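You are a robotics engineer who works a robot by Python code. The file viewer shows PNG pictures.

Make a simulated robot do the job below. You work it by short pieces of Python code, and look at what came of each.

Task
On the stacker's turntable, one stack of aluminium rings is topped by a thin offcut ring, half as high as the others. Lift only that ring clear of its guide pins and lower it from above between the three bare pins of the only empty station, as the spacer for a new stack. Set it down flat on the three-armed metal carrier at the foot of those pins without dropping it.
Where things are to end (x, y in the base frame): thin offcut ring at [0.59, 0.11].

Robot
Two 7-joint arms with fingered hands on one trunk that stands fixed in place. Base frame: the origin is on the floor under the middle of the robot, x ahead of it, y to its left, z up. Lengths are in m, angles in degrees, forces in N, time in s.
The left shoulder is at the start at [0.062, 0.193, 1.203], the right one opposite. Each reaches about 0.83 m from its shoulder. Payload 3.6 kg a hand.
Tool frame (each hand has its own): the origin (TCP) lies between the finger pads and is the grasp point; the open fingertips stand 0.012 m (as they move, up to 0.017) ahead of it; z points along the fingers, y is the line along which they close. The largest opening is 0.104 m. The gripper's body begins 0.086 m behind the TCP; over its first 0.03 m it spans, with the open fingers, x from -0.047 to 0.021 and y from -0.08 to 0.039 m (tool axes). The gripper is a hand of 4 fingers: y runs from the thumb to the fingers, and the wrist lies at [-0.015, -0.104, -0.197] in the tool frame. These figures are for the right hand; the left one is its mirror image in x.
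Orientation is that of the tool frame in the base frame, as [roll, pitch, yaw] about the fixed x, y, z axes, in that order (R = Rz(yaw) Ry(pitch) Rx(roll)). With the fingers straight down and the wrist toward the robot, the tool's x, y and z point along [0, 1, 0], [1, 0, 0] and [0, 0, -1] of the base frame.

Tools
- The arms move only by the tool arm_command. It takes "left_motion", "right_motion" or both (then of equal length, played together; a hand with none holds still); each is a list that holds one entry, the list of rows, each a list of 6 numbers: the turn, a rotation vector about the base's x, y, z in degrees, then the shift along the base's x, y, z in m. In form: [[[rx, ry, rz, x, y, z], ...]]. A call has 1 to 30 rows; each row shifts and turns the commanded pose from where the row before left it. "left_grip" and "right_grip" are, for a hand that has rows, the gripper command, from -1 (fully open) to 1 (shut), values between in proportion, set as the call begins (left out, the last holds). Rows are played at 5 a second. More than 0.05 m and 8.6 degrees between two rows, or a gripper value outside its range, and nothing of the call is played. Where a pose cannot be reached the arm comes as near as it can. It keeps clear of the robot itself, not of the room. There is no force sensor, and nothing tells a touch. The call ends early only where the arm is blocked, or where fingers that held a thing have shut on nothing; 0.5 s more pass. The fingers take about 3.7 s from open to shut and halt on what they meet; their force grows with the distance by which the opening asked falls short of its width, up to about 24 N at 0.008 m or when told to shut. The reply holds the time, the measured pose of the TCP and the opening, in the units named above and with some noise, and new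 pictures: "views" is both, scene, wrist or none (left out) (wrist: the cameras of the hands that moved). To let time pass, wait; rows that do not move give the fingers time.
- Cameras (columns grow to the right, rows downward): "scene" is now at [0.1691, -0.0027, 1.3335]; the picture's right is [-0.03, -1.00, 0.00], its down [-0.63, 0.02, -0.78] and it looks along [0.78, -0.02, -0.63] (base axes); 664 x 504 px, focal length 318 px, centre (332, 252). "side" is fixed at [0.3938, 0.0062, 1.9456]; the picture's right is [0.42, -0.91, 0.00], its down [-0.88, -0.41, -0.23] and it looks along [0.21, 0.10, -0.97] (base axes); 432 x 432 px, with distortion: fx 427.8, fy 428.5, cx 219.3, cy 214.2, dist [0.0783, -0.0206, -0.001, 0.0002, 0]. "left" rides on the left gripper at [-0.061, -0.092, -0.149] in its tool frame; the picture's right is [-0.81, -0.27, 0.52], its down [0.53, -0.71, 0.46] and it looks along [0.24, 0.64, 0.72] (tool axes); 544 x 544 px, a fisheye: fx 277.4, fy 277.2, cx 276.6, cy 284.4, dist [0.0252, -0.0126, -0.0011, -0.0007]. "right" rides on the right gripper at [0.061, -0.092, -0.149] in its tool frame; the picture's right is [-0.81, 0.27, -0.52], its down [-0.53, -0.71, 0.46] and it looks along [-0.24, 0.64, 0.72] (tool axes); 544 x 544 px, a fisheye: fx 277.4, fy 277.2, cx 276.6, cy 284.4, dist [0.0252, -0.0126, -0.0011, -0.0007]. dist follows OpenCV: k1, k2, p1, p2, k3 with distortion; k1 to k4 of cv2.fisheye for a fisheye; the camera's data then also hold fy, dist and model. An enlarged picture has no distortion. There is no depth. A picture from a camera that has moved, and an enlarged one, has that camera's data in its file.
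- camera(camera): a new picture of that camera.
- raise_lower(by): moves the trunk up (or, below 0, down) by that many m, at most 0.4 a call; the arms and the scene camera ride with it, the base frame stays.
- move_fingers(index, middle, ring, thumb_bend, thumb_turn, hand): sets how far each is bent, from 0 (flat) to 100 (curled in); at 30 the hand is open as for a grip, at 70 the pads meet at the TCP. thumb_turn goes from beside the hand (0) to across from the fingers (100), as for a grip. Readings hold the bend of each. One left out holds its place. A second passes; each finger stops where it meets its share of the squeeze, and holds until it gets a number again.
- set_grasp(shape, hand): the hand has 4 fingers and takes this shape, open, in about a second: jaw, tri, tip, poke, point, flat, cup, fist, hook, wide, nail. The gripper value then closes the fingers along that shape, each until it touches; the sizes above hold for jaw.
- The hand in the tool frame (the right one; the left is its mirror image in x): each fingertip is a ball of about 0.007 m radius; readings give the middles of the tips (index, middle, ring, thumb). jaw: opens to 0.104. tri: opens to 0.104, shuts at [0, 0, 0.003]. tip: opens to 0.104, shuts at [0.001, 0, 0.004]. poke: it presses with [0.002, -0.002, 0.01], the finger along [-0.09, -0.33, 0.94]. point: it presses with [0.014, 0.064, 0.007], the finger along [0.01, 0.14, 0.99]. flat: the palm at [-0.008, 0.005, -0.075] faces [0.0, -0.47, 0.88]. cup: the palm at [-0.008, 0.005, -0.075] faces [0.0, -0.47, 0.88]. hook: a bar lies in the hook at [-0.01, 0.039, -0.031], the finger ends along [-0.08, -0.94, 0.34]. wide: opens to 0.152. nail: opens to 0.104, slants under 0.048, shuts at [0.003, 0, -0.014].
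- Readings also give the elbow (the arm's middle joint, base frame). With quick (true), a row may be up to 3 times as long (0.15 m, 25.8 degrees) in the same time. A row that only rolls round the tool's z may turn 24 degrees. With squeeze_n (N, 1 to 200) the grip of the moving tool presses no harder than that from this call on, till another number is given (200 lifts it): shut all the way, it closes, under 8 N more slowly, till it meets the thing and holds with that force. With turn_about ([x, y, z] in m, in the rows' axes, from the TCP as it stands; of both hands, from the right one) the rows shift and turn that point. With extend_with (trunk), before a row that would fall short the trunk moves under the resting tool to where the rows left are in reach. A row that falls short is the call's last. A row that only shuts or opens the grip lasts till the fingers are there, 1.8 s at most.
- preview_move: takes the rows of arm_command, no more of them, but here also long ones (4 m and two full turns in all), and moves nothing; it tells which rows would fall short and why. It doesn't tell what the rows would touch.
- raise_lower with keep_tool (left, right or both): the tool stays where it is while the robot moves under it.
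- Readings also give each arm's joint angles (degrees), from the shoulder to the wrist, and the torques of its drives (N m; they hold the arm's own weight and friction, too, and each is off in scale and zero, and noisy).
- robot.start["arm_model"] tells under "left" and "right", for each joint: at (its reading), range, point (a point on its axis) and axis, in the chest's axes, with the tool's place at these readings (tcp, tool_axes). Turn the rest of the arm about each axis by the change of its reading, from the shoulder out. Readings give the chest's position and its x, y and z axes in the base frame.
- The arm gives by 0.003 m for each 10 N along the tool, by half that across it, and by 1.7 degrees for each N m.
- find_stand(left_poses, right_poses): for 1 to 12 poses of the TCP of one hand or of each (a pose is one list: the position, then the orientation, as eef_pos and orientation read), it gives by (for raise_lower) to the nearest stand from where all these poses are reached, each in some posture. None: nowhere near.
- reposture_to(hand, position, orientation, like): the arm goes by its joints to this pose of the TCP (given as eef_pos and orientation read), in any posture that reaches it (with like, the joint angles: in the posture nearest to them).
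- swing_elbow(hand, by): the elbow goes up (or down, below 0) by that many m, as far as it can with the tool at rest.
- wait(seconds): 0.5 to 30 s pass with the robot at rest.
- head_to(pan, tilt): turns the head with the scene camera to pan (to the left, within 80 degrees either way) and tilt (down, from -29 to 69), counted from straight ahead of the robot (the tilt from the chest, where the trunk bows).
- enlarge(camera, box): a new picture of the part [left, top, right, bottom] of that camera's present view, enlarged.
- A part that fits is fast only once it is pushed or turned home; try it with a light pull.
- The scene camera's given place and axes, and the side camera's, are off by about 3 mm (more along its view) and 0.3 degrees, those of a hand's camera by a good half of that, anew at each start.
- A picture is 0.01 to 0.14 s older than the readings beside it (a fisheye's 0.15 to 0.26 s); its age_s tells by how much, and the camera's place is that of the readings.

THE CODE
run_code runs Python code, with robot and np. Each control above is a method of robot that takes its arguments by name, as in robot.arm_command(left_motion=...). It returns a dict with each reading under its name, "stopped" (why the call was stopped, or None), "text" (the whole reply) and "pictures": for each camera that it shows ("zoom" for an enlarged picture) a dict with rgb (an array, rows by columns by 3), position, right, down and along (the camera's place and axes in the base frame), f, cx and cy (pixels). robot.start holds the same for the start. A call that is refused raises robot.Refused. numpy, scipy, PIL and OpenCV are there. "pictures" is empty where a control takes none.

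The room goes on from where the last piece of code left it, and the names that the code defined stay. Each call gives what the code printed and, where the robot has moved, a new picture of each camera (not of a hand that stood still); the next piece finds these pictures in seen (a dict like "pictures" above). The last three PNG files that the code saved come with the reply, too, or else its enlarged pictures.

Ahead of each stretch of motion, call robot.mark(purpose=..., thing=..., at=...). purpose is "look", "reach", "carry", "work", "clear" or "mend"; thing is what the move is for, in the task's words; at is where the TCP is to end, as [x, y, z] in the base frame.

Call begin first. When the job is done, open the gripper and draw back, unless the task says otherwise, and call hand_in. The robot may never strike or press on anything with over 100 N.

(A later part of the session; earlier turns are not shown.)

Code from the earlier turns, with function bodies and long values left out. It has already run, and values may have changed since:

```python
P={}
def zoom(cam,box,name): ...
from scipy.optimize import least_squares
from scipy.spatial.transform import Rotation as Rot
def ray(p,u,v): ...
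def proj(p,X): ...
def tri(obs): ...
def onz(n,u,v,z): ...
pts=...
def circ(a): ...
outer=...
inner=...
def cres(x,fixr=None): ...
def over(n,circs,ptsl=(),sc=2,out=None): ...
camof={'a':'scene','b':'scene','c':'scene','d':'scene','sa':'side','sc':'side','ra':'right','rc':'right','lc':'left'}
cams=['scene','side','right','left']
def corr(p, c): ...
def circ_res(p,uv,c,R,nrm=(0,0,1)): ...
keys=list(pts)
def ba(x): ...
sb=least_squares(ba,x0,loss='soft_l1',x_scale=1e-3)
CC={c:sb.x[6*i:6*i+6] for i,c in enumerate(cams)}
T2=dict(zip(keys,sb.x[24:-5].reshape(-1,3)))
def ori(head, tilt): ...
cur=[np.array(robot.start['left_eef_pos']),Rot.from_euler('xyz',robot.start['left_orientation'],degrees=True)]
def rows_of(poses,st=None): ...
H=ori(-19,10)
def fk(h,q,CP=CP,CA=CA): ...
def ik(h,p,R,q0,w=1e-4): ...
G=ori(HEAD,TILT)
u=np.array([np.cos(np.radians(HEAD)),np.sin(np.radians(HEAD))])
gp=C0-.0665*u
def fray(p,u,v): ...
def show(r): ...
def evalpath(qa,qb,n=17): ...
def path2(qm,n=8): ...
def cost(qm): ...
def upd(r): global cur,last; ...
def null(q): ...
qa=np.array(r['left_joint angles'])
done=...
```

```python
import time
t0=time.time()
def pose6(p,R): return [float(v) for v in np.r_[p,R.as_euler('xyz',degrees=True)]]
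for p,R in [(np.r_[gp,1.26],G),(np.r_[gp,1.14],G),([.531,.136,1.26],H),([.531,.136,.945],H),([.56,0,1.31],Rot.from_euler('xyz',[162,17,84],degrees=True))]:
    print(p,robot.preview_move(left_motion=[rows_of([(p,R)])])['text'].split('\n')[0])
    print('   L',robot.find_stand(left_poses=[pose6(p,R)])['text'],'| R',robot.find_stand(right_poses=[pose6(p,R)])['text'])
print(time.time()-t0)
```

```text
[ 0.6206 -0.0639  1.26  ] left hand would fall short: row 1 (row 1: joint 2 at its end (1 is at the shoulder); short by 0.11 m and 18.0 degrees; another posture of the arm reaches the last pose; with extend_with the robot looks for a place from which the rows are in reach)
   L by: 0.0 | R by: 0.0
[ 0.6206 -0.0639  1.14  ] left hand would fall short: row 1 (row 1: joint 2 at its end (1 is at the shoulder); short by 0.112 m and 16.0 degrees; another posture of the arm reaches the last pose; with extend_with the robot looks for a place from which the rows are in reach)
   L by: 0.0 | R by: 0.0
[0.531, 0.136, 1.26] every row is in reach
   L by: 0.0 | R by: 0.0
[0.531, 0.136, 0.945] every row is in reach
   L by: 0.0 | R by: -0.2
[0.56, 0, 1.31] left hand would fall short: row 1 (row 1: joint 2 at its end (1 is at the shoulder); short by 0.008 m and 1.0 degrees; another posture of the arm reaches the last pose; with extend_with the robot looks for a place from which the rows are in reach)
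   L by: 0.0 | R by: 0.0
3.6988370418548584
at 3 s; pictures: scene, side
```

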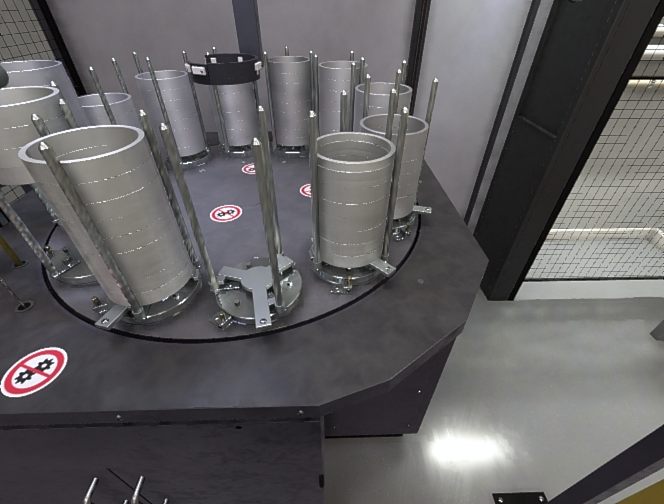

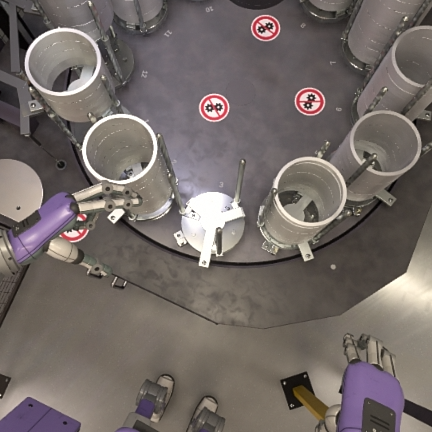

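```python
t0=time.time();rng=np.random.default_rng(1);found=[]
tail=[(np.r_[gp,1.27],G),(np.r_[gp,1.14],G)]
n=0
while time.time()-t0<45:
    p=rng.uniform([.30,.05,1.0],[.47,.5,1.36]);eu=rng.uniform([110,-10,40],[185,75,110]);R=Rot.from_euler('xyz',eu,degrees=True)
    try: tx=robot.preview_move(left_motion=[rows_of([(p,R)]+tail)])['text'].split('\n')[0]
    except robot.Refused as ex: print(ex);continue
    n+=1
    if 'joint 2' not in tx: found.append((p,eu,tx));print(p,np.round(eu),tx[:130])
print(n)
```

```text
[0.387  0.4777 1.0519] [181.  17.  70.] every row is in reach
[0.4407 0.2341 1.1979] [112.  54.  78.] left hand would fall short: row 1, 2, 3 (row 1: joint 4 at its end (1 is at the shoulder); short by 0.073 m and 25.0 degrees; anot
[0.3561 0.4048 1.1092] [144.   1.  68.] every row is in reach
[0.4635 0.3762 1.1948] [131.   4. 108.] left hand would fall short: row 1, 2 (row 1: joint 4 at its end (1 is at the shoulder); short by 0.038 m and 11.0 degrees; another
[0.3877 0.1021 1.2245] [168.  42. 104.] left hand would fall short: row 1, 2, 3 (row 1: joint 4 at its end (1 is at the shoulder); short by 0.048 m and 9.0 degrees; anoth
[0.3067 0.2879 1.1654] [115.  45. 100.] left hand would fall short: row 1, 2, 3 (row 1: joint 4 at its end (1 is at the shoulder); short by 0.169 m and 44.0 degrees; anot
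[0.4008 0.167  1.3024] [148.  33.  93.] left hand would fall short: row 1, 2, 3 (row 1: joint 4 at its end (1 is at the shoulder); short by 0.004 m and 2.0 degrees; anoth
[0.4406 0.4485 1.2377] [128.  55.  55.] every row is in reach
[0.4175 0.1304 1.1427] [110.  12.  69.] left hand would fall short: row 1, 2, 3 (row 1: joint 4 at its end (1 is at the shoulder); short by 0.125 m and 31.0 degrees; anot
[0.318  0.3349 1.137 ] [164.  46.  70.] every row is in reach
[0.4474 0.3345 1.2917] [136.  36.  54.] every row is in reach
[0.4186 0.1079 1.1354] [142.  47.  72.] left hand would fall short: row 1, 2, 3 (row 1: joint 4 at its end (1 is at the shoulder); short by 0.094 m and 6.0 degrees; anoth
[0.3997 0.4279 1.2615] [137.  28.  66.] every row is in reach
[0.3187 0.1415 1.1022] [134.  17.  80.] left hand would fall short: row 1, 2, 3 (row 1: joint 4 at its end (1 is at the shoulder); short by 0.181 m and 24.0 degrees; anot
[0.4172 0.2752 1.0278] [147.   8.  49.] every row is in reach
[0.386  0.4033 1.1062] [168.  35.  50.] every row is in reach
[0.3319 0.2266 1.0835] [173.  23. 108.] left hand would fall short: row 1, 2, 3 (row 1: joint 4 at its end (1 is at the shoulder); short by 0.14 m and 21.0 degrees; anoth
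[0.3342 0.4947 1.273 ] [137.  45.  67.] every row is in reach
[0.3649 0.2767 1.006 ] [147.  73.  60.] every row is in reach
[0.3617 0.3924 1.0095] [144.  22.  73.] every row is in reach
[0.3217 0.1501 1.2023] [139.  57.  82.] left hand would fall short: row 1, 2, 3 (row 1: joint 4 at its end (1 is at the shoulder); short by 0.109 m and 17.0 degrees; anot
[0.4464 0.3796 1.2167] [132.  57.  58.] every row is in reach
[0.3262 0.2796 1.0518] [164.  13.  49.] every row is in reach
[0.3078 0.1287 1.069 ] [150.  28. 107.] left hand would fall short: row 1, 2, 3 (row 1: joint 4 at its end (1 is at the shoulder); short by 0.216 m and 31.0 degrees; anot
[0.4622 0.4084 1.2418] [173.  70.  42.] left hand would fall short: row 1, 2, 3 (row 1: joint 5, 6 at its end (1 is at the shoulder); short by 0.029 m and 7.0 degrees; an
[0.3201 0.2121 1.0337] [155.  12.  59.] left hand would fall short: row 1, 2 (row 1: joint 4 at its end (1 is at the shoulder); short by 0.137 m and 14.0 degrees; another
[0.373  0.3583 1.0563] [139.  -8.  46.] every row is in reach
[0.3225 0.224  1.1221] [176.  26.  46.] every row is in reach
[0.4576 0.33   1.042 ] [118.  30.  46.] every row is in reach
[0.4074 0.3274 1.0115] [171.  57. 104.] every row is in reach
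[0.414  0.3618 1.0589] [112.  -4. 108.] left hand would fall short: row 1, 2, 3 (row 1: joint 4 at its end (1 is at the shoulder); short by 0.211 m and 51.0 degrees; anot
[0.4098 0.4761 1.1258] [167.  -4.  52.] every row is in reach
[0.3471 0.2976 1.2007] [147.  26.  80.] left hand would fall short: row 2 (row 2: joint 4 at its end (1 is at the shoulder); short by 0.457 m and 36.0 degrees; another po
[0.4643 0.2561 1.3015] [114.  23.  79.] left hand would fall short: row 1, 2, 3 (row 1: joint 4 at its end (1 is at the shoulder); short by 0.011 m and 7.0 degrees; anoth
[0.3111 0.0735 1.0761] [120.  74.  40.] left hand would fall short: row 1, 2, 3 (row 1: joint 4 at its end (1 is at the shoulder); short by 0.196 m and 21.0 degrees; anot
[0.3622 0.0763 1.2304] [113.  -4.  46.] left hand would fall short: row 1, 2, 3 (row 1: joint 4 at its end (1 is at the shoulder); short by 0.093 m and 31.0 degrees; anot
[0.3462 0.3094 1.29  ] [130.  14.  98.] left hand would fall short: row 1, 2 (row 1: joint 4 at its end (1 is at the shoulder); short by 0.062 m and 20.0 degrees; another
[0.3334 0.1596 1.1778] [149.  31.  78.] left hand would fall short: row 1, 2 (row 1: joint 4 at its end (1 is at the shoulder); short by 0.094 m and 8.0 degrees; another 
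[0.3362 0.4004 1.1   ] [178.  34.  61.] every row is in reach
[0.3296 0.2683 1.1355] [157.  32.  43.] every row is in reach
[0.3273 0.2489 1.1582] [157.  22.  87.] left hand would fall short: row 1, 2, 3 (row 1: joint 4 at its end (1 is at the shoulder); short by 0.085 m and 10.0 degrees; anot
[0.4175 0.4249 1.1287] [181.  59. 109.] every row is in reach
[0.3336 0.2647 1.1389] [156.  11.  47.] every row is in reach
[0.381  0.3378 1.1382] [184.  25.  61.] every row is in reach
[0.4384 0.26   1.0984] [131.  71. 107.] left hand would fall short: row 1, 2, 3 (row 1: joint 4 at its end (1 is at the shoulder); short by 0.155 m and 41.0 degrees; anot
70
at 3 s; pictures: scene, side
```

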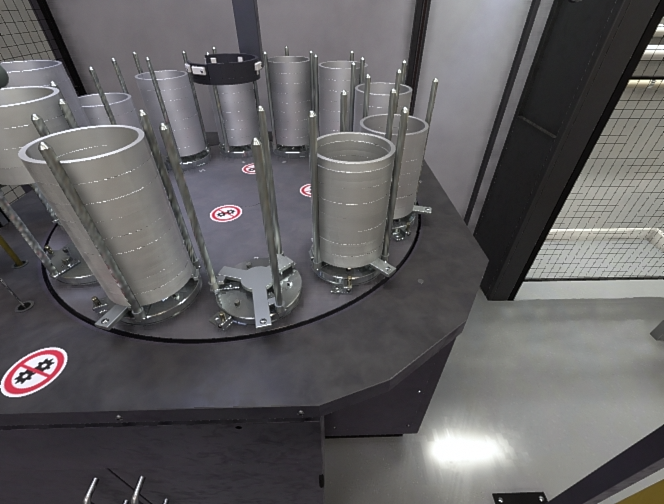

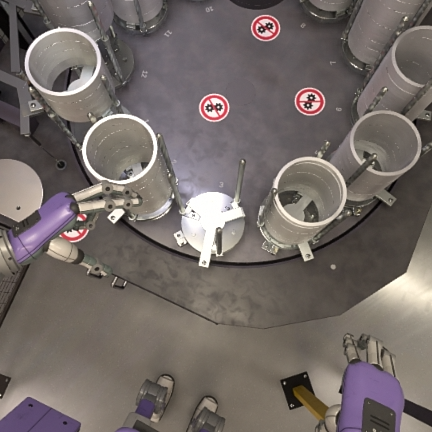

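```python
t0=time.time();found=[]
c_=[]
for i in range(400):
    p=rng.uniform([.42,.12,1.285],[.52,.32,1.33]);eu=rng.uniform([125,30,35],[160,60,70]);R=Rot.from_euler('xyz',eu,degrees=True)
    w=p+R.apply([.015,-.104,-.197])
    L=np.linalg.norm(p-cur[0])+np.linalg.norm(p-tail[0][0])+.15*((R*cur[1].inv()).magnitude()+(R*G.inv()).magnitude())
    if w[1]>.39 and w[2]<1.37:c_.append((L,p,eu,R,w))
c_.sort(key=lambda a:a[0])
for L,p,eu,R,w in c_:
    if time.time()-t0>40:break
    tx=robot.preview_move(left_motion=[rows_of([(p,R)]+tail)])['text'].split('\n')[0]
    if 'every' in tx: found.append((p,eu));print(round(L,3),p,np.round(eu),w)
    if len(found)>14:break
```

```text
0.557 [0.4333 0.2166 1.3011] [144.  48.  57.] [0.3098 0.3944 1.3557]
0.56 [0.4433 0.2081 1.3064] [133.  38.  46.] [0.3195 0.3905 1.3418]
0.561 [0.4313 0.2235 1.3053] [143.  44.  56.] [0.3052 0.3989 1.3619]
0.583 [0.4375 0.2161 1.3073] [136.  54.  53.] [0.3077 0.3957 1.3352]
0.583 [0.4673 0.2353 1.3013] [133.  33.  55.] [0.317  0.3955 1.3412]
0.607 [0.4429 0.2139 1.3006] [129.  37.  37.] [0.3418 0.4113 1.3263]
0.614 [0.4758 0.2381 1.2923] [130.  37.  46.] [0.3452 0.417  1.3205]
0.622 [0.4465 0.2551 1.3296] [137.  47.  54.] [0.3127 0.4294 1.3694]
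0.624 [0.4661 0.2577 1.3238] [139.  51.  61.] [0.3174 0.4199 1.3616]
0.629 [0.4358 0.23   1.3045] [126.  37.  40.] [0.3164 0.418  1.32  ]
0.63 [0.4216 0.2476 1.2995] [133.  36.  52.] [0.2821 0.4176 1.3378]
0.634 [0.4655 0.2402 1.2894] [135.  59.  58.] [0.3188 0.4072 1.3108]
0.644 [0.4347 0.2804 1.2949] [142.  37.  62.] [0.2867 0.4354 1.3575]
0.66 [0.4632 0.2752 1.3032] [130.  35.  68.] [0.2755 0.3922 1.3334]
0.669 [0.4308 0.267  1.3004] [126.  34.  63.] [0.2481 0.3939 1.3194]
at 3 s; pictures: scene, side
```

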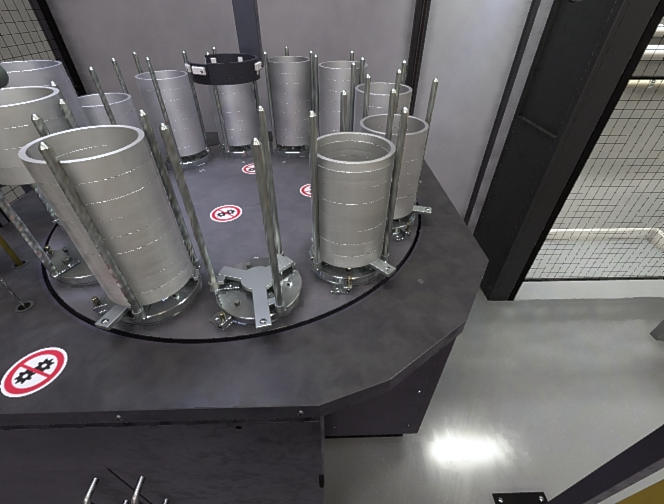

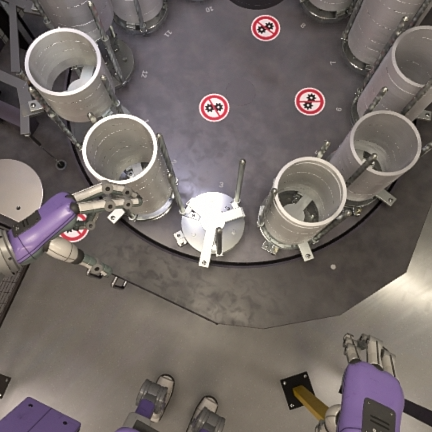

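```python
def seg(a,b,n,ease=False):
    out=[];d=(b[1]*a[1].inv()).as_rotvec()
    for t in np.linspace(0,1,n+1)[1:]:
        if ease:t=.4*t+.6*(3*t*t-2*t**3)
        out.append((np.array(a[0])+(np.array(b[0])-a[0])*t,Rot.from_rotvec(d*t)*a[1]))
    return out
via=(np.array([.44,.222,1.30]),Rot.from_euler('xyz',[139,45,53],degrees=True))
top=(np.r_[gp,1.265],G)
poses=seg(cur,via,4)+seg(via,top,16,True)
tx=robot.preview_move(left_motion=[rows_of(poses+[(np.r_[gp,1.14],G),(np.r_[gp,1.25],G),([.531,.136,1.25],H),([.531,.136,.945],H)])])['text'];print(tx)
if 'every row' in tx:
    r=robot.arm_command(left_motion=[rows_of(poses)],left_grip=0.25);print(r['text']);upd(r)
```

```text
every row is in reach
left fingertips at the last pose, as now bent (base frame): [[0.582, 0.11, 0.952], [0.588, 0.126, 0.951], [0.522, 0.165, 0.999], [0.474, 0.155, 0.933]]
t: 7.7
left_eef_pos: [0.6193, -0.0635, 1.2652]
left_orientation: [169.8, -0.4, 98.2]
left_finger_gap: 0.039
left_shape: tri
left_bend: [55.0, 55.0, 95.0, 56.0, 100.0]
left_fingertips: [[-0.0093, 0.0257, 0.0041], [0.0089, 0.0272, 0.0034], [0.0251, -0.0072, -0.0557], [-0.0004, -0.0273, 0.0024]]
left_joint angles: [133.5, -1.5, -69.6, 60.4, 51.8, -97.7, 60.9]
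left_joint torques: [15.93, 1.63, 4.92, 0.28, -0.71, 0.53, 0.05]
left_elbow: [0.3523, 0.1586, 1.3107]
right_eef_pos: [0.3846, -0.1687, 1.3423]
right_orientation: [180.0, 0.1, 89.9]
right_finger_gap: 0.1036
right_shape: jaw
right_bend: [30.0, 30.0, 30.0, 30.0, 97.0]
right_fingertips: [[0.0065, 0.0577, 0.0029], [-0.0105, 0.0588, 0.0034], [-0.0287, 0.0589, -0.0001], [0.0005, -0.0597, 0.0018]]
right_joint angles: [24.7, 139.7, 46.2, 107.7, -54.7, 76.7, -132.2]
right_joint torques: [4.67, 2.33, 2.5, -4.62, -0.45, -0.52, -0.01]
right_elbow: [0.0842, -0.3777, 1.4555]
left joints allow a turn about the tool's z of: [80.0, -30.0]
trunk travel left (down, up): [-0.434, 0.102]
chest position: [0.045, 0.0004, 1.2113]
chest axes: [[0.9063, 0.0, -0.4227], [0.0, 1.0, 0.0001], [0.4227, -0.0001, 0.9063]]
head pan, tilt: [-1.7, 38.9]
at 8 s; pictures: scene, left, side
```

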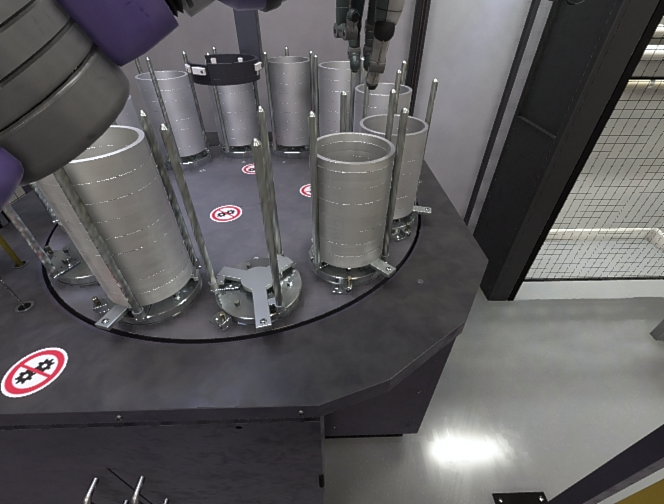

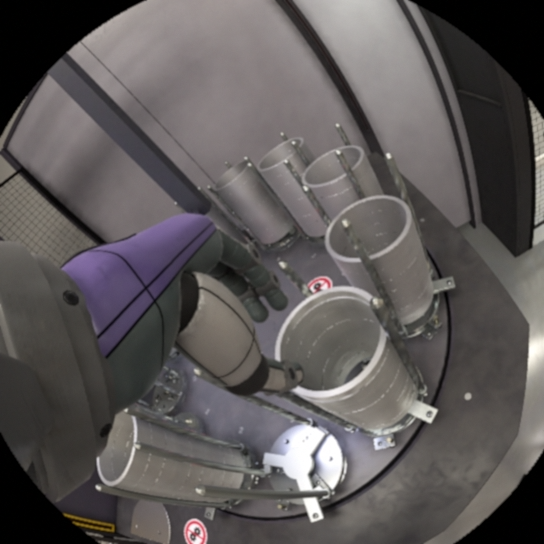

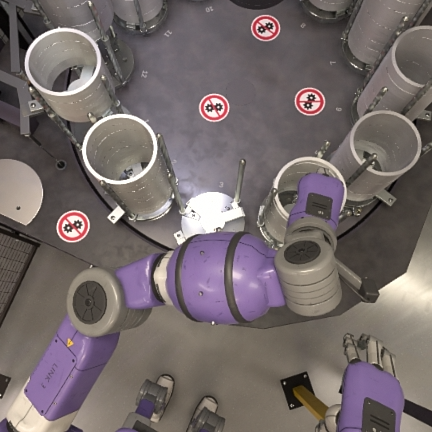

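```python
cmd=[top[0].copy(),G]
zoom('left',[240,250,410,420],'l1');zoom('scene',[290,40,430,190],'s1');zoom('left',[180,360,360,530],'l1t')
def tipsW(r):
    return np.array(r['left_eef_pos'])+Rot.from_euler('xyz',r['left_orientation'],degrees=True).apply(np.array(r['left_fingertips']))
g=sb.x[-5:]
for n,c in [('l1','left'),('s1','scene'),('l1t','left')]:
    P[n+'c']=corr(P[n],CC[c]);over(n+'c',[(*g[:3],g[3]),(*g[:3],g[4])],list(tipsW(r))+list(T2.values()))
```

```text
l1 {'position': array([ 0.5128, -0.1409,  1.3957]), 'right': array([-0.0644, -0.8235, -0.5636]), 'down': array([-0.6923,  0.4436, -0.5692]), 'along': array([ 0.7188,  0.3535, -0.5986]), 'f': 764.8, 'cx': 109.9, 'cy': 102.7, 'age_s': 0.23} (544, 544, 3)
s1 {'position': array([ 0.1687, -0.0027,  1.3346]), 'right': array([-0.0304, -0.9995, -0.0001]), 'down': array([-0.6271,  0.0192, -0.7787]), 'along': array([ 0.7783, -0.0237, -0.6274]), 'f': 1067.3, 'cx': 237.9, 'cy': 712.3, 'age_s': 0.033} (504, 664, 3)
l1t {'position': array([ 0.5128, -0.1409,  1.3957]), 'right': array([-0.0644, -0.8235, -0.5636]), 'down': array([-0.6923,  0.4436, -0.5692]), 'along': array([ 0.7188,  0.3535, -0.5986]), 'f': 544.4, 'cx': 292.4, 'cy': -152.2, 'age_s': 0.23} (544, 544, 3)
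at 8 s; pictures: o_l1c.png, o_s1c.png, o_l1tc.png
```

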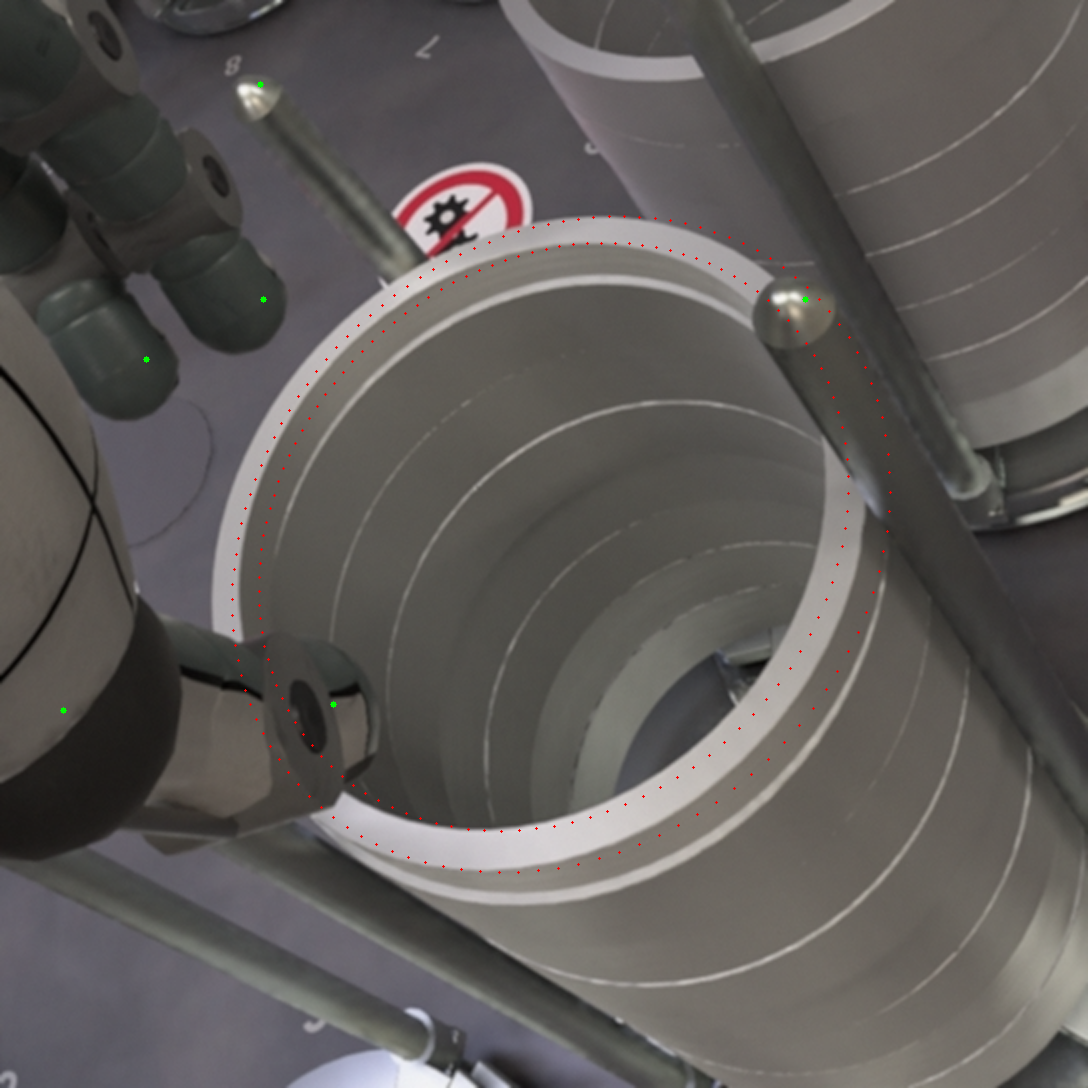

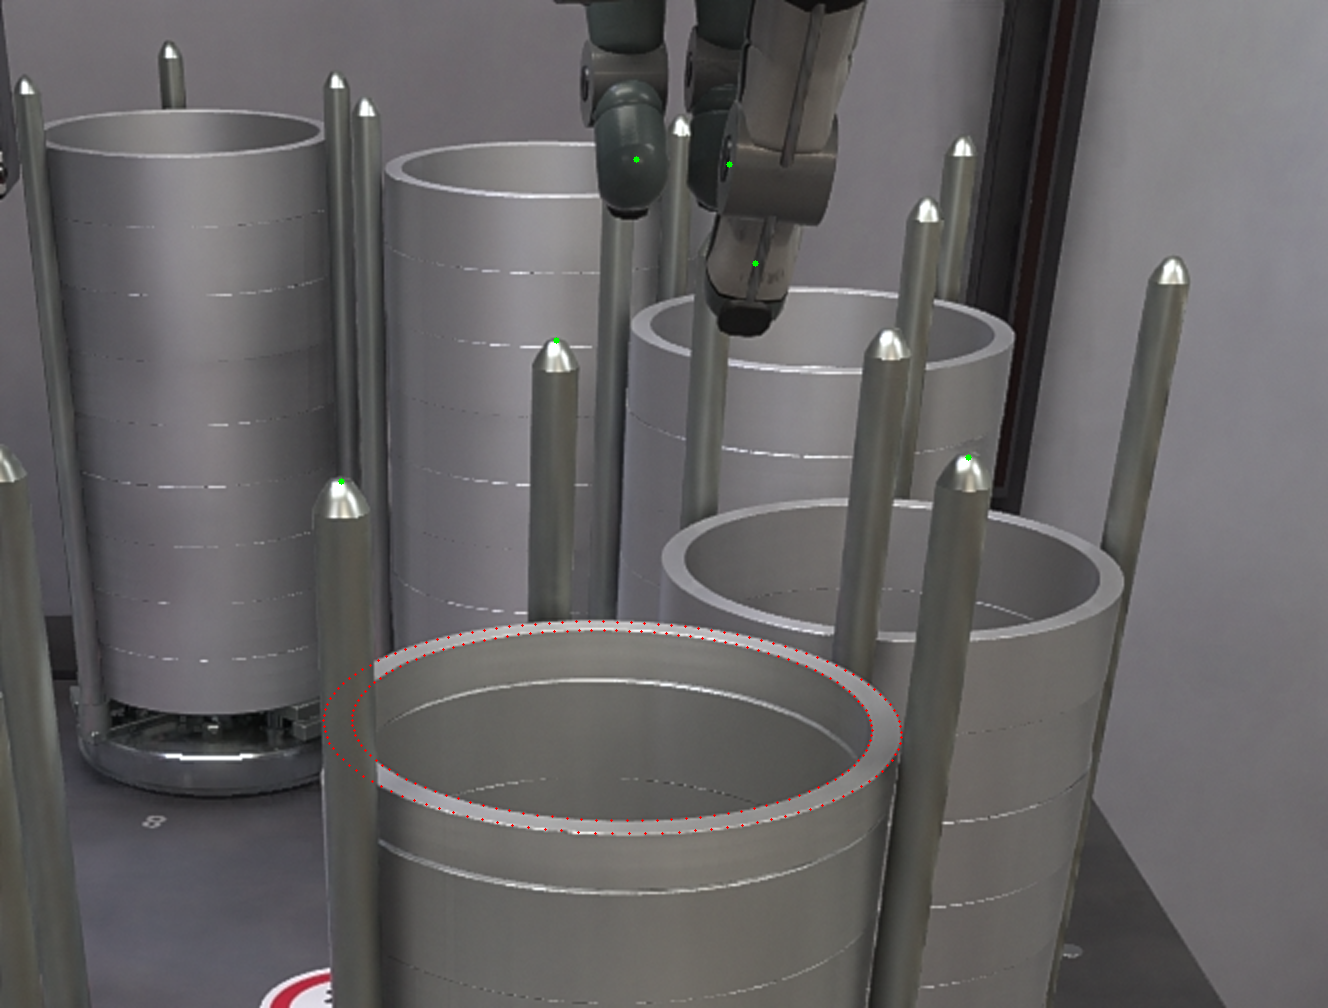

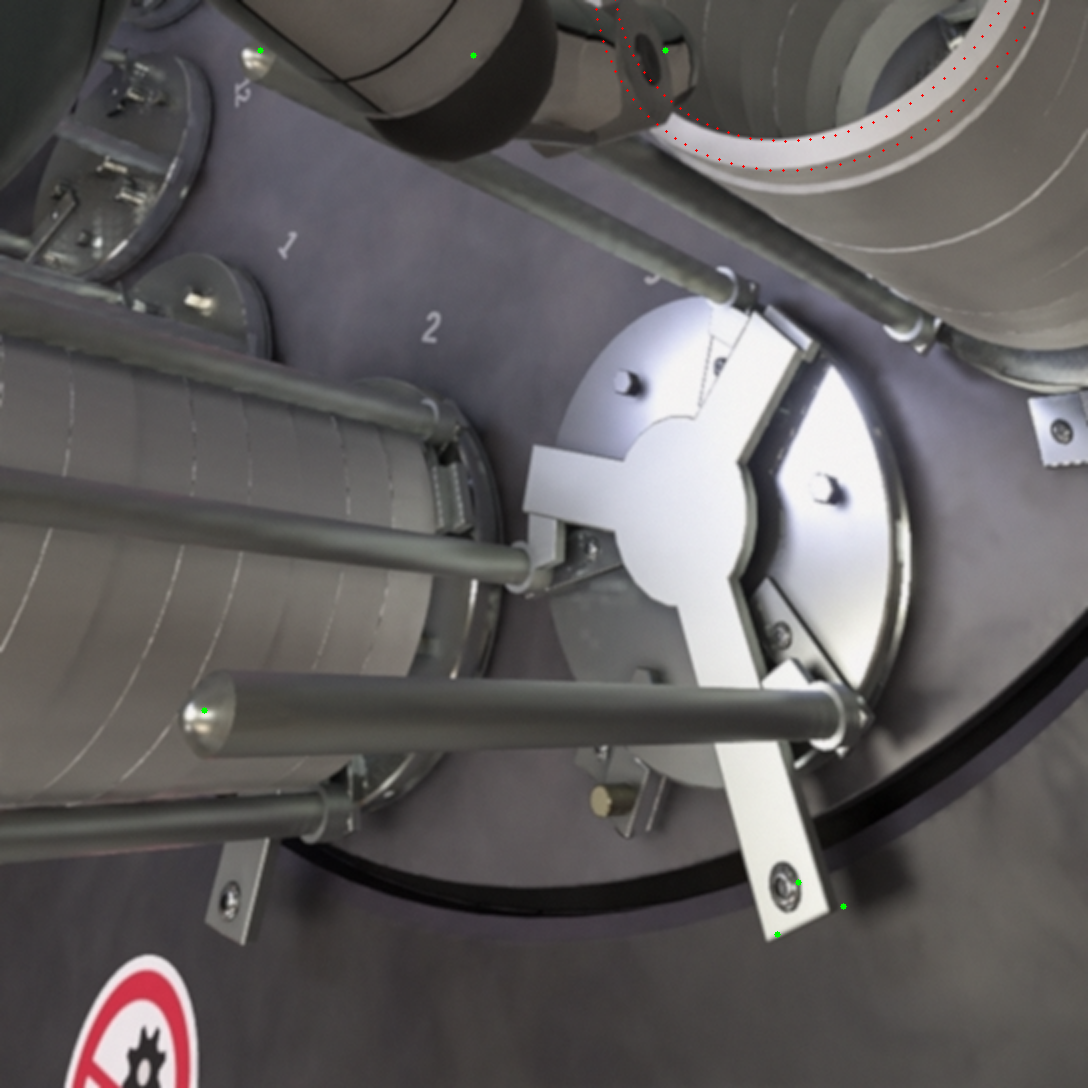

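```python
camof.update({'l1':'left','l1t':'left','s1':'scene'})
def h(l): return [(a/2-.25,b/2-.25) for a,b in l]
def add(k,n,u,v): pts[k].append((n,u/2-.25,v/2-.25))
add('S_far','l1',245,82);add('S_near','l1',783,296);add('T_far','l1t',246,56);add('T_near','l1t',186,716)
add('screw','l1t',785,887);add('armc1','l1t',767,940);add('armc2','l1t',829,910)
add('S_left','s1',341,480);add('S_far','s1',556,340);add('S_near','s1',968,455)
outer['l1']=h([(600,216),(212,598),(480,870),(864,505),(700,235),(300,370),(430,261)])
inner['l1']=h([(600,243),(239,600),(480,828),(825,470)])
outer['s1']=h([(610,620),(900,735),(620,835)]);inner['s1']=h([(610,630),(872,735),(620,821)])
tw=tipsW(r)
known=[('l1',tw[0],h([(235,301)])[0],2.5),('l1',tw[1],h([(127,368)])[0],2.5),('s1',tw[1],h([(630,171)])[0],2.5),('s1',tw[0],h([(724,173)])[0],2.5)]
def ba2(x):
    cc={c:x[6*i:6*i+6] for i,c in enumerate(cams)}
    return np.r_[ba(x),np.concatenate([(proj(corr(P[n],cc[camof[n]]),X)-uv)/sg for n,X,uv,sg in known])]
sb=least_squares(ba2,sb.x,loss='soft_l1',x_scale=1e-3)
def report():
    global CC,T2,g
    CC={c:sb.x[6*i:6*i+6] for i,c in enumerate(cams)}
    for c in cams: print(c,CC[c][:3],np.degrees(CC[c][3:]))
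    T2=dict(zip(keys,sb.x[24:-5].reshape(-1,3)));print(T2);g=sb.x[-5:];print(g,np.sqrt((sb.fun**2).mean()),sb.fun[-8:])
    for s_ in 'ST':
        c,r_=circ([T2[s_+'_'+k] for k in ['left','far','near']]);print(s_,c,r_)
report()
for n,c in [('l1','left')]:
    P[n+'c']=corr(P[n],CC[c]);over(n+'c',[(*g[:3],g[3]),(*g[:3],g[4])],list(tipsW(r))+list(T2.values()))
```

```text
scene [ 0.0033 -0.0027  0.0035] [ 0.2492  0.1035 -0.1427]
side [0.0009 0.0003 0.0014] [ 0.244   0.0283 -0.1818]
right [ 0.0007 -0.0002 -0.0014] [ 0.0164  0.0048 -0.0695]
left [ 0.0025  0.0001 -0.001 ] [-0.2325  0.0273 -0.1518]
{'S_left': array([0.636 , 0.0072, 1.2128]), 'S_far': array([ 0.7602, -0.0443,  1.213 ]), 'S_near': array([ 0.6533, -0.126 ,  1.2123]), 'T_left': array([0.5837, 0.1895, 1.2128]), 'T_far': array([0.6621, 0.0813, 1.213 ]), 'T_near': array([0.5291, 0.0672, 1.2128]), 'screw': array([0.4928, 0.0891, 0.9451]), 'armc1': array([0.4822, 0.0982, 0.946 ]), 'armc2': array([0.4873, 0.0761, 0.943 ])}
[ 0.6858 -0.0548  1.145   0.0699  0.063 ] 0.7887900264617993 [ 1.4841  0.0481 -0.185  -1.4867  0.546  -0.1469  0.2893  0.4904]
S [ 0.6832 -0.0544] 0.07762578456596819
T [0.5916 0.1126] 0.07722145714794391
at 8 s; pictures: o_l1c.png
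```

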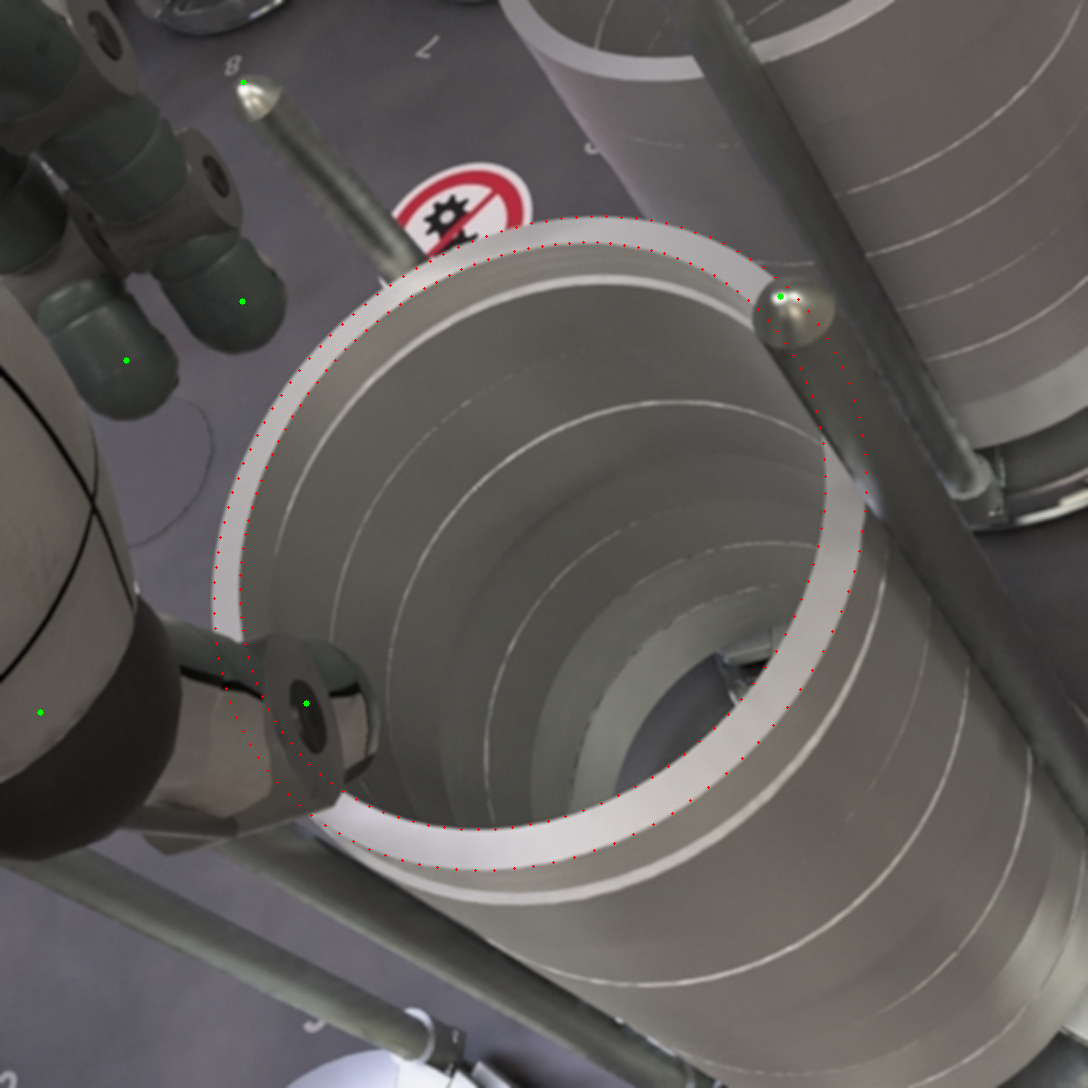

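```python
gp=g[:2]-.0662*u
goal=(np.r_[gp,1.143],G)
r=robot.arm_command(left_motion=[rows_of(seg(cur,goal,9,True))],left_grip=0.55);show(r);upd(r)
zoom('left',[225,290,335,400],'l2');zoom('scene',[335,130,405,190],'s2')
for n,c in [('l2','left'),('s2','scene')]:
    P[n+'c']=corr(P[n],CC[c]);over(n+'c',[(*g[:3],g[3]),(*g[:3],g[4]),(*g[:2],g[2]-.013,g[3])],list(tipsW(r)))
print(tipsW(r))
```

```text
None {'t': 9.9, 'left_eef_pos': [0.6195, -0.0649, 1.1429], 'left_orientation': [170.2, 0.1, 98.3], 'left_finger_gap': 0.0224, 'left_shape': 'tri', 'left_bend': [61.0, 61.0, 95.0, 61.0, 100.0], 'left_fingertips': [[-0.0079, 0.019, 0.0045], [0.0085, 0.0183, 0.0037], [0.0251, -0.007, -0.0548], [0.0007, -0.0184, 0.0032]], 'left_joint angles': [120.9, 4.3, -75.9, 76.2, 46.2, -94.1, 72.8], 'left_joint torques': [16.89, -1.06, 5.94, 0.13, -0.61, 0.34, -0.07], 'left_elbow': [0.3725, 0.1884, 1.2428], "left joints allow a turn about the tool's z of": [110.0, -50.0], 'chest position': [0.0443, 0.0013, 1.2105]}
l2 {'position': array([ 0.5148, -0.1408,  1.276 ]), 'right': array([-0.0666, -0.8298, -0.5541]), 'down': array([-0.6951,  0.437 , -0.5709]), 'along': array([ 0.7159,  0.347 , -0.6058]), 'f': 1272.5, 'cx': 254.7, 'cy': -26.1, 'age_s': 0.229} (544, 544, 3)
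s2 {'position': array([ 0.169 , -0.0025,  1.3337]), 'right': array([-0.0303, -0.9995,  0.0001]), 'down': array([-0.6272,  0.019 , -0.7786]), 'along': array([ 0.7783, -0.0237, -0.6275]), 'f': 2668.3, 'cx': 12.8, 'cy': 1024.8, 'age_s': 0.032} (504, 664, 3)
[[ 0.6399 -0.0699  1.1417]
 [ 0.6367 -0.0538  1.1424]
 [ 0.5998 -0.0423  1.1957]
 [ 0.602  -0.0668  1.1366]]
at 10 s; pictures: scene, left, side, s2.png, o_l2c.png, o_s2c.png
```

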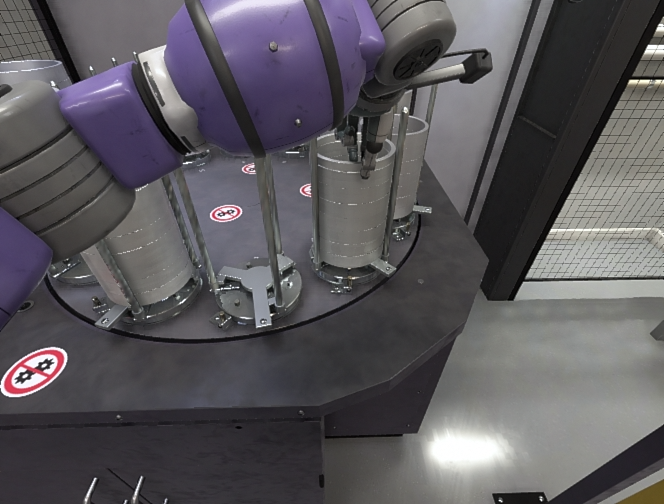

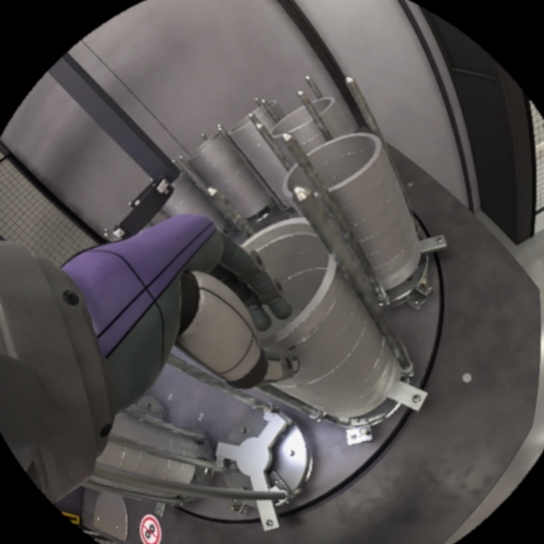

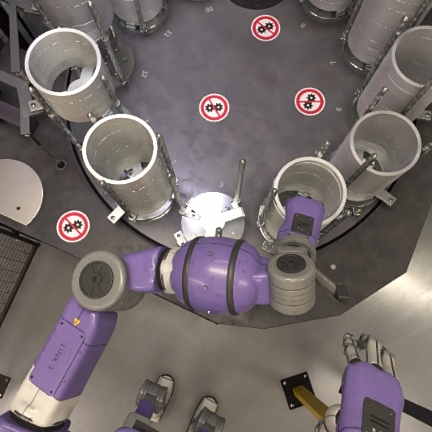

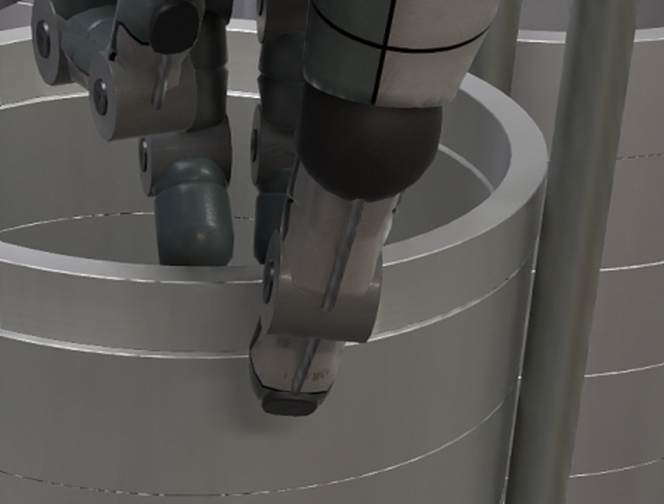

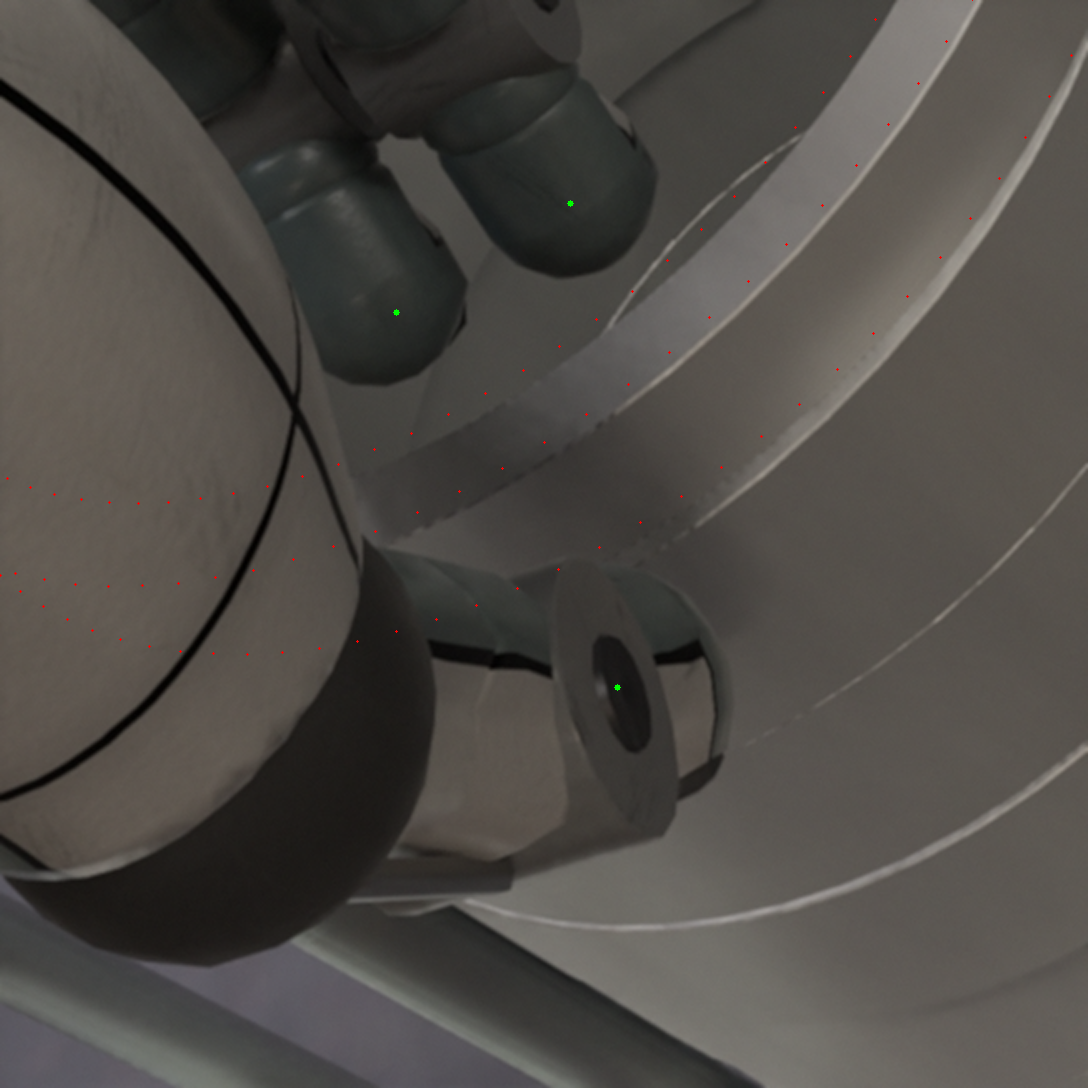

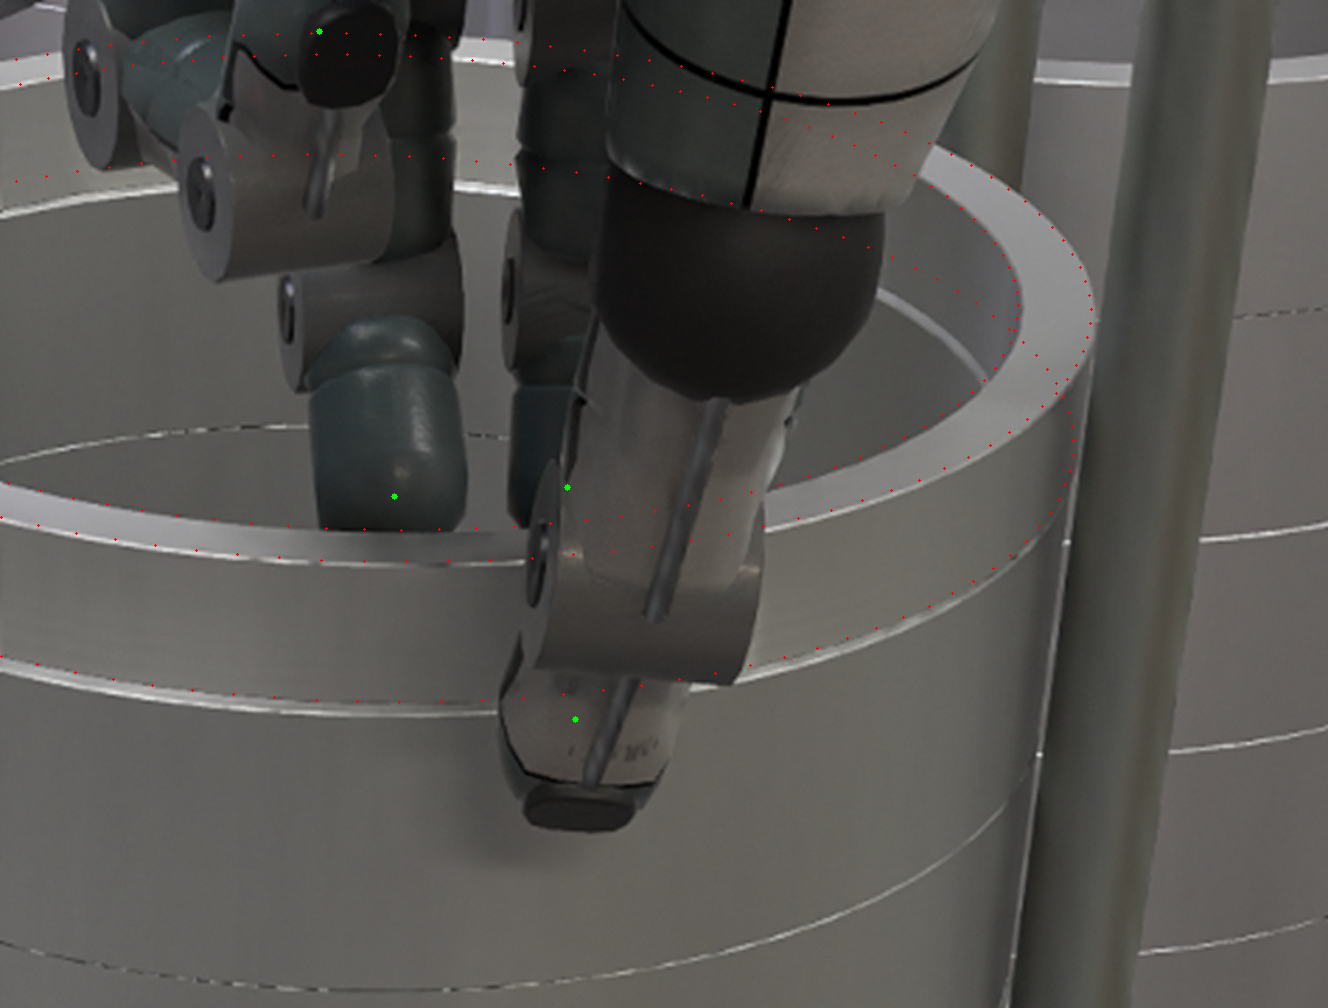

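```python
r=robot.arm_command(left_motion=[[[0]*6]],left_grip=1.0);show(r);upd(r)
zoom('left',[225,290,335,400],'l3');zoom('scene',[305,115,410,195],'s3')
for n,c in [('l3','left'),('s3','scene')]:
    P[n+'c']=corr(P[n],CC[c]);over(n+'c',[(*g[:3],g[3]),(*g[:3],g[4]),(*g[:2],g[2]-.013,g[3])],list(tipsW(r)))
print(tipsW(r))
```

```text
None {'t': 11.6, 'left_eef_pos': [0.6194, -0.0652, 1.143], 'left_orientation': [170.3, 0.1, 98.2], 'left_finger_gap': 0.002, 'left_shape': 'tri', 'left_bend': [69.0, 69.0, 99.0, 68.0, 100.0], 'left_fingertips': [[-0.0084, 0.0069, 0.0041], [0.0085, 0.0083, 0.0047], [0.0252, -0.0066, -0.0611], [-0.0004, -0.0103, 0.0031]], 'left_joint angles': [120.9, 4.3, -75.9, 76.1, 46.2, -94.1, 72.8], 'left_joint torques': [17.29, -0.07, 6.0, 0.36, -0.73, 0.33, -0.05], 'left_elbow': [0.3725, 0.1884, 1.2428], "left joints allow a turn about the tool's z of": [110.0, -50.0], 'chest position': [0.0442, 0.0012, 1.2105]}
l3 {'position': array([ 0.5148, -0.141 ,  1.2761]), 'right': array([-0.0671, -0.8299, -0.5539]), 'down': array([-0.6957,  0.4369, -0.5702]), 'along': array([ 0.7152,  0.347 , -0.6066]), 'f': 1272.5, 'cx': 254.7, 'cy': -26.1, 'age_s': 0.229} (544, 544, 3)
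s3 {'position': array([ 0.169 , -0.0026,  1.3337]), 'right': array([-0.0304, -0.9995,  0.    ]), 'down': array([-0.6271,  0.019 , -0.7787]), 'along': array([ 0.7783, -0.0237, -0.6274]), 'f': 2001.2, 'cx': 171.3, 'cy': 863.1, 'age_s': 0.031} (504, 664, 3)
[[ 0.628  -0.0725  1.1401]
 [ 0.6271 -0.0555  1.1398]
 [ 0.5992 -0.0426  1.2021]
 [ 0.6099 -0.067   1.1382]]
at 12 s; pictures: scene, left, side, s3.png, o_l3c.png, o_s3c.png
```

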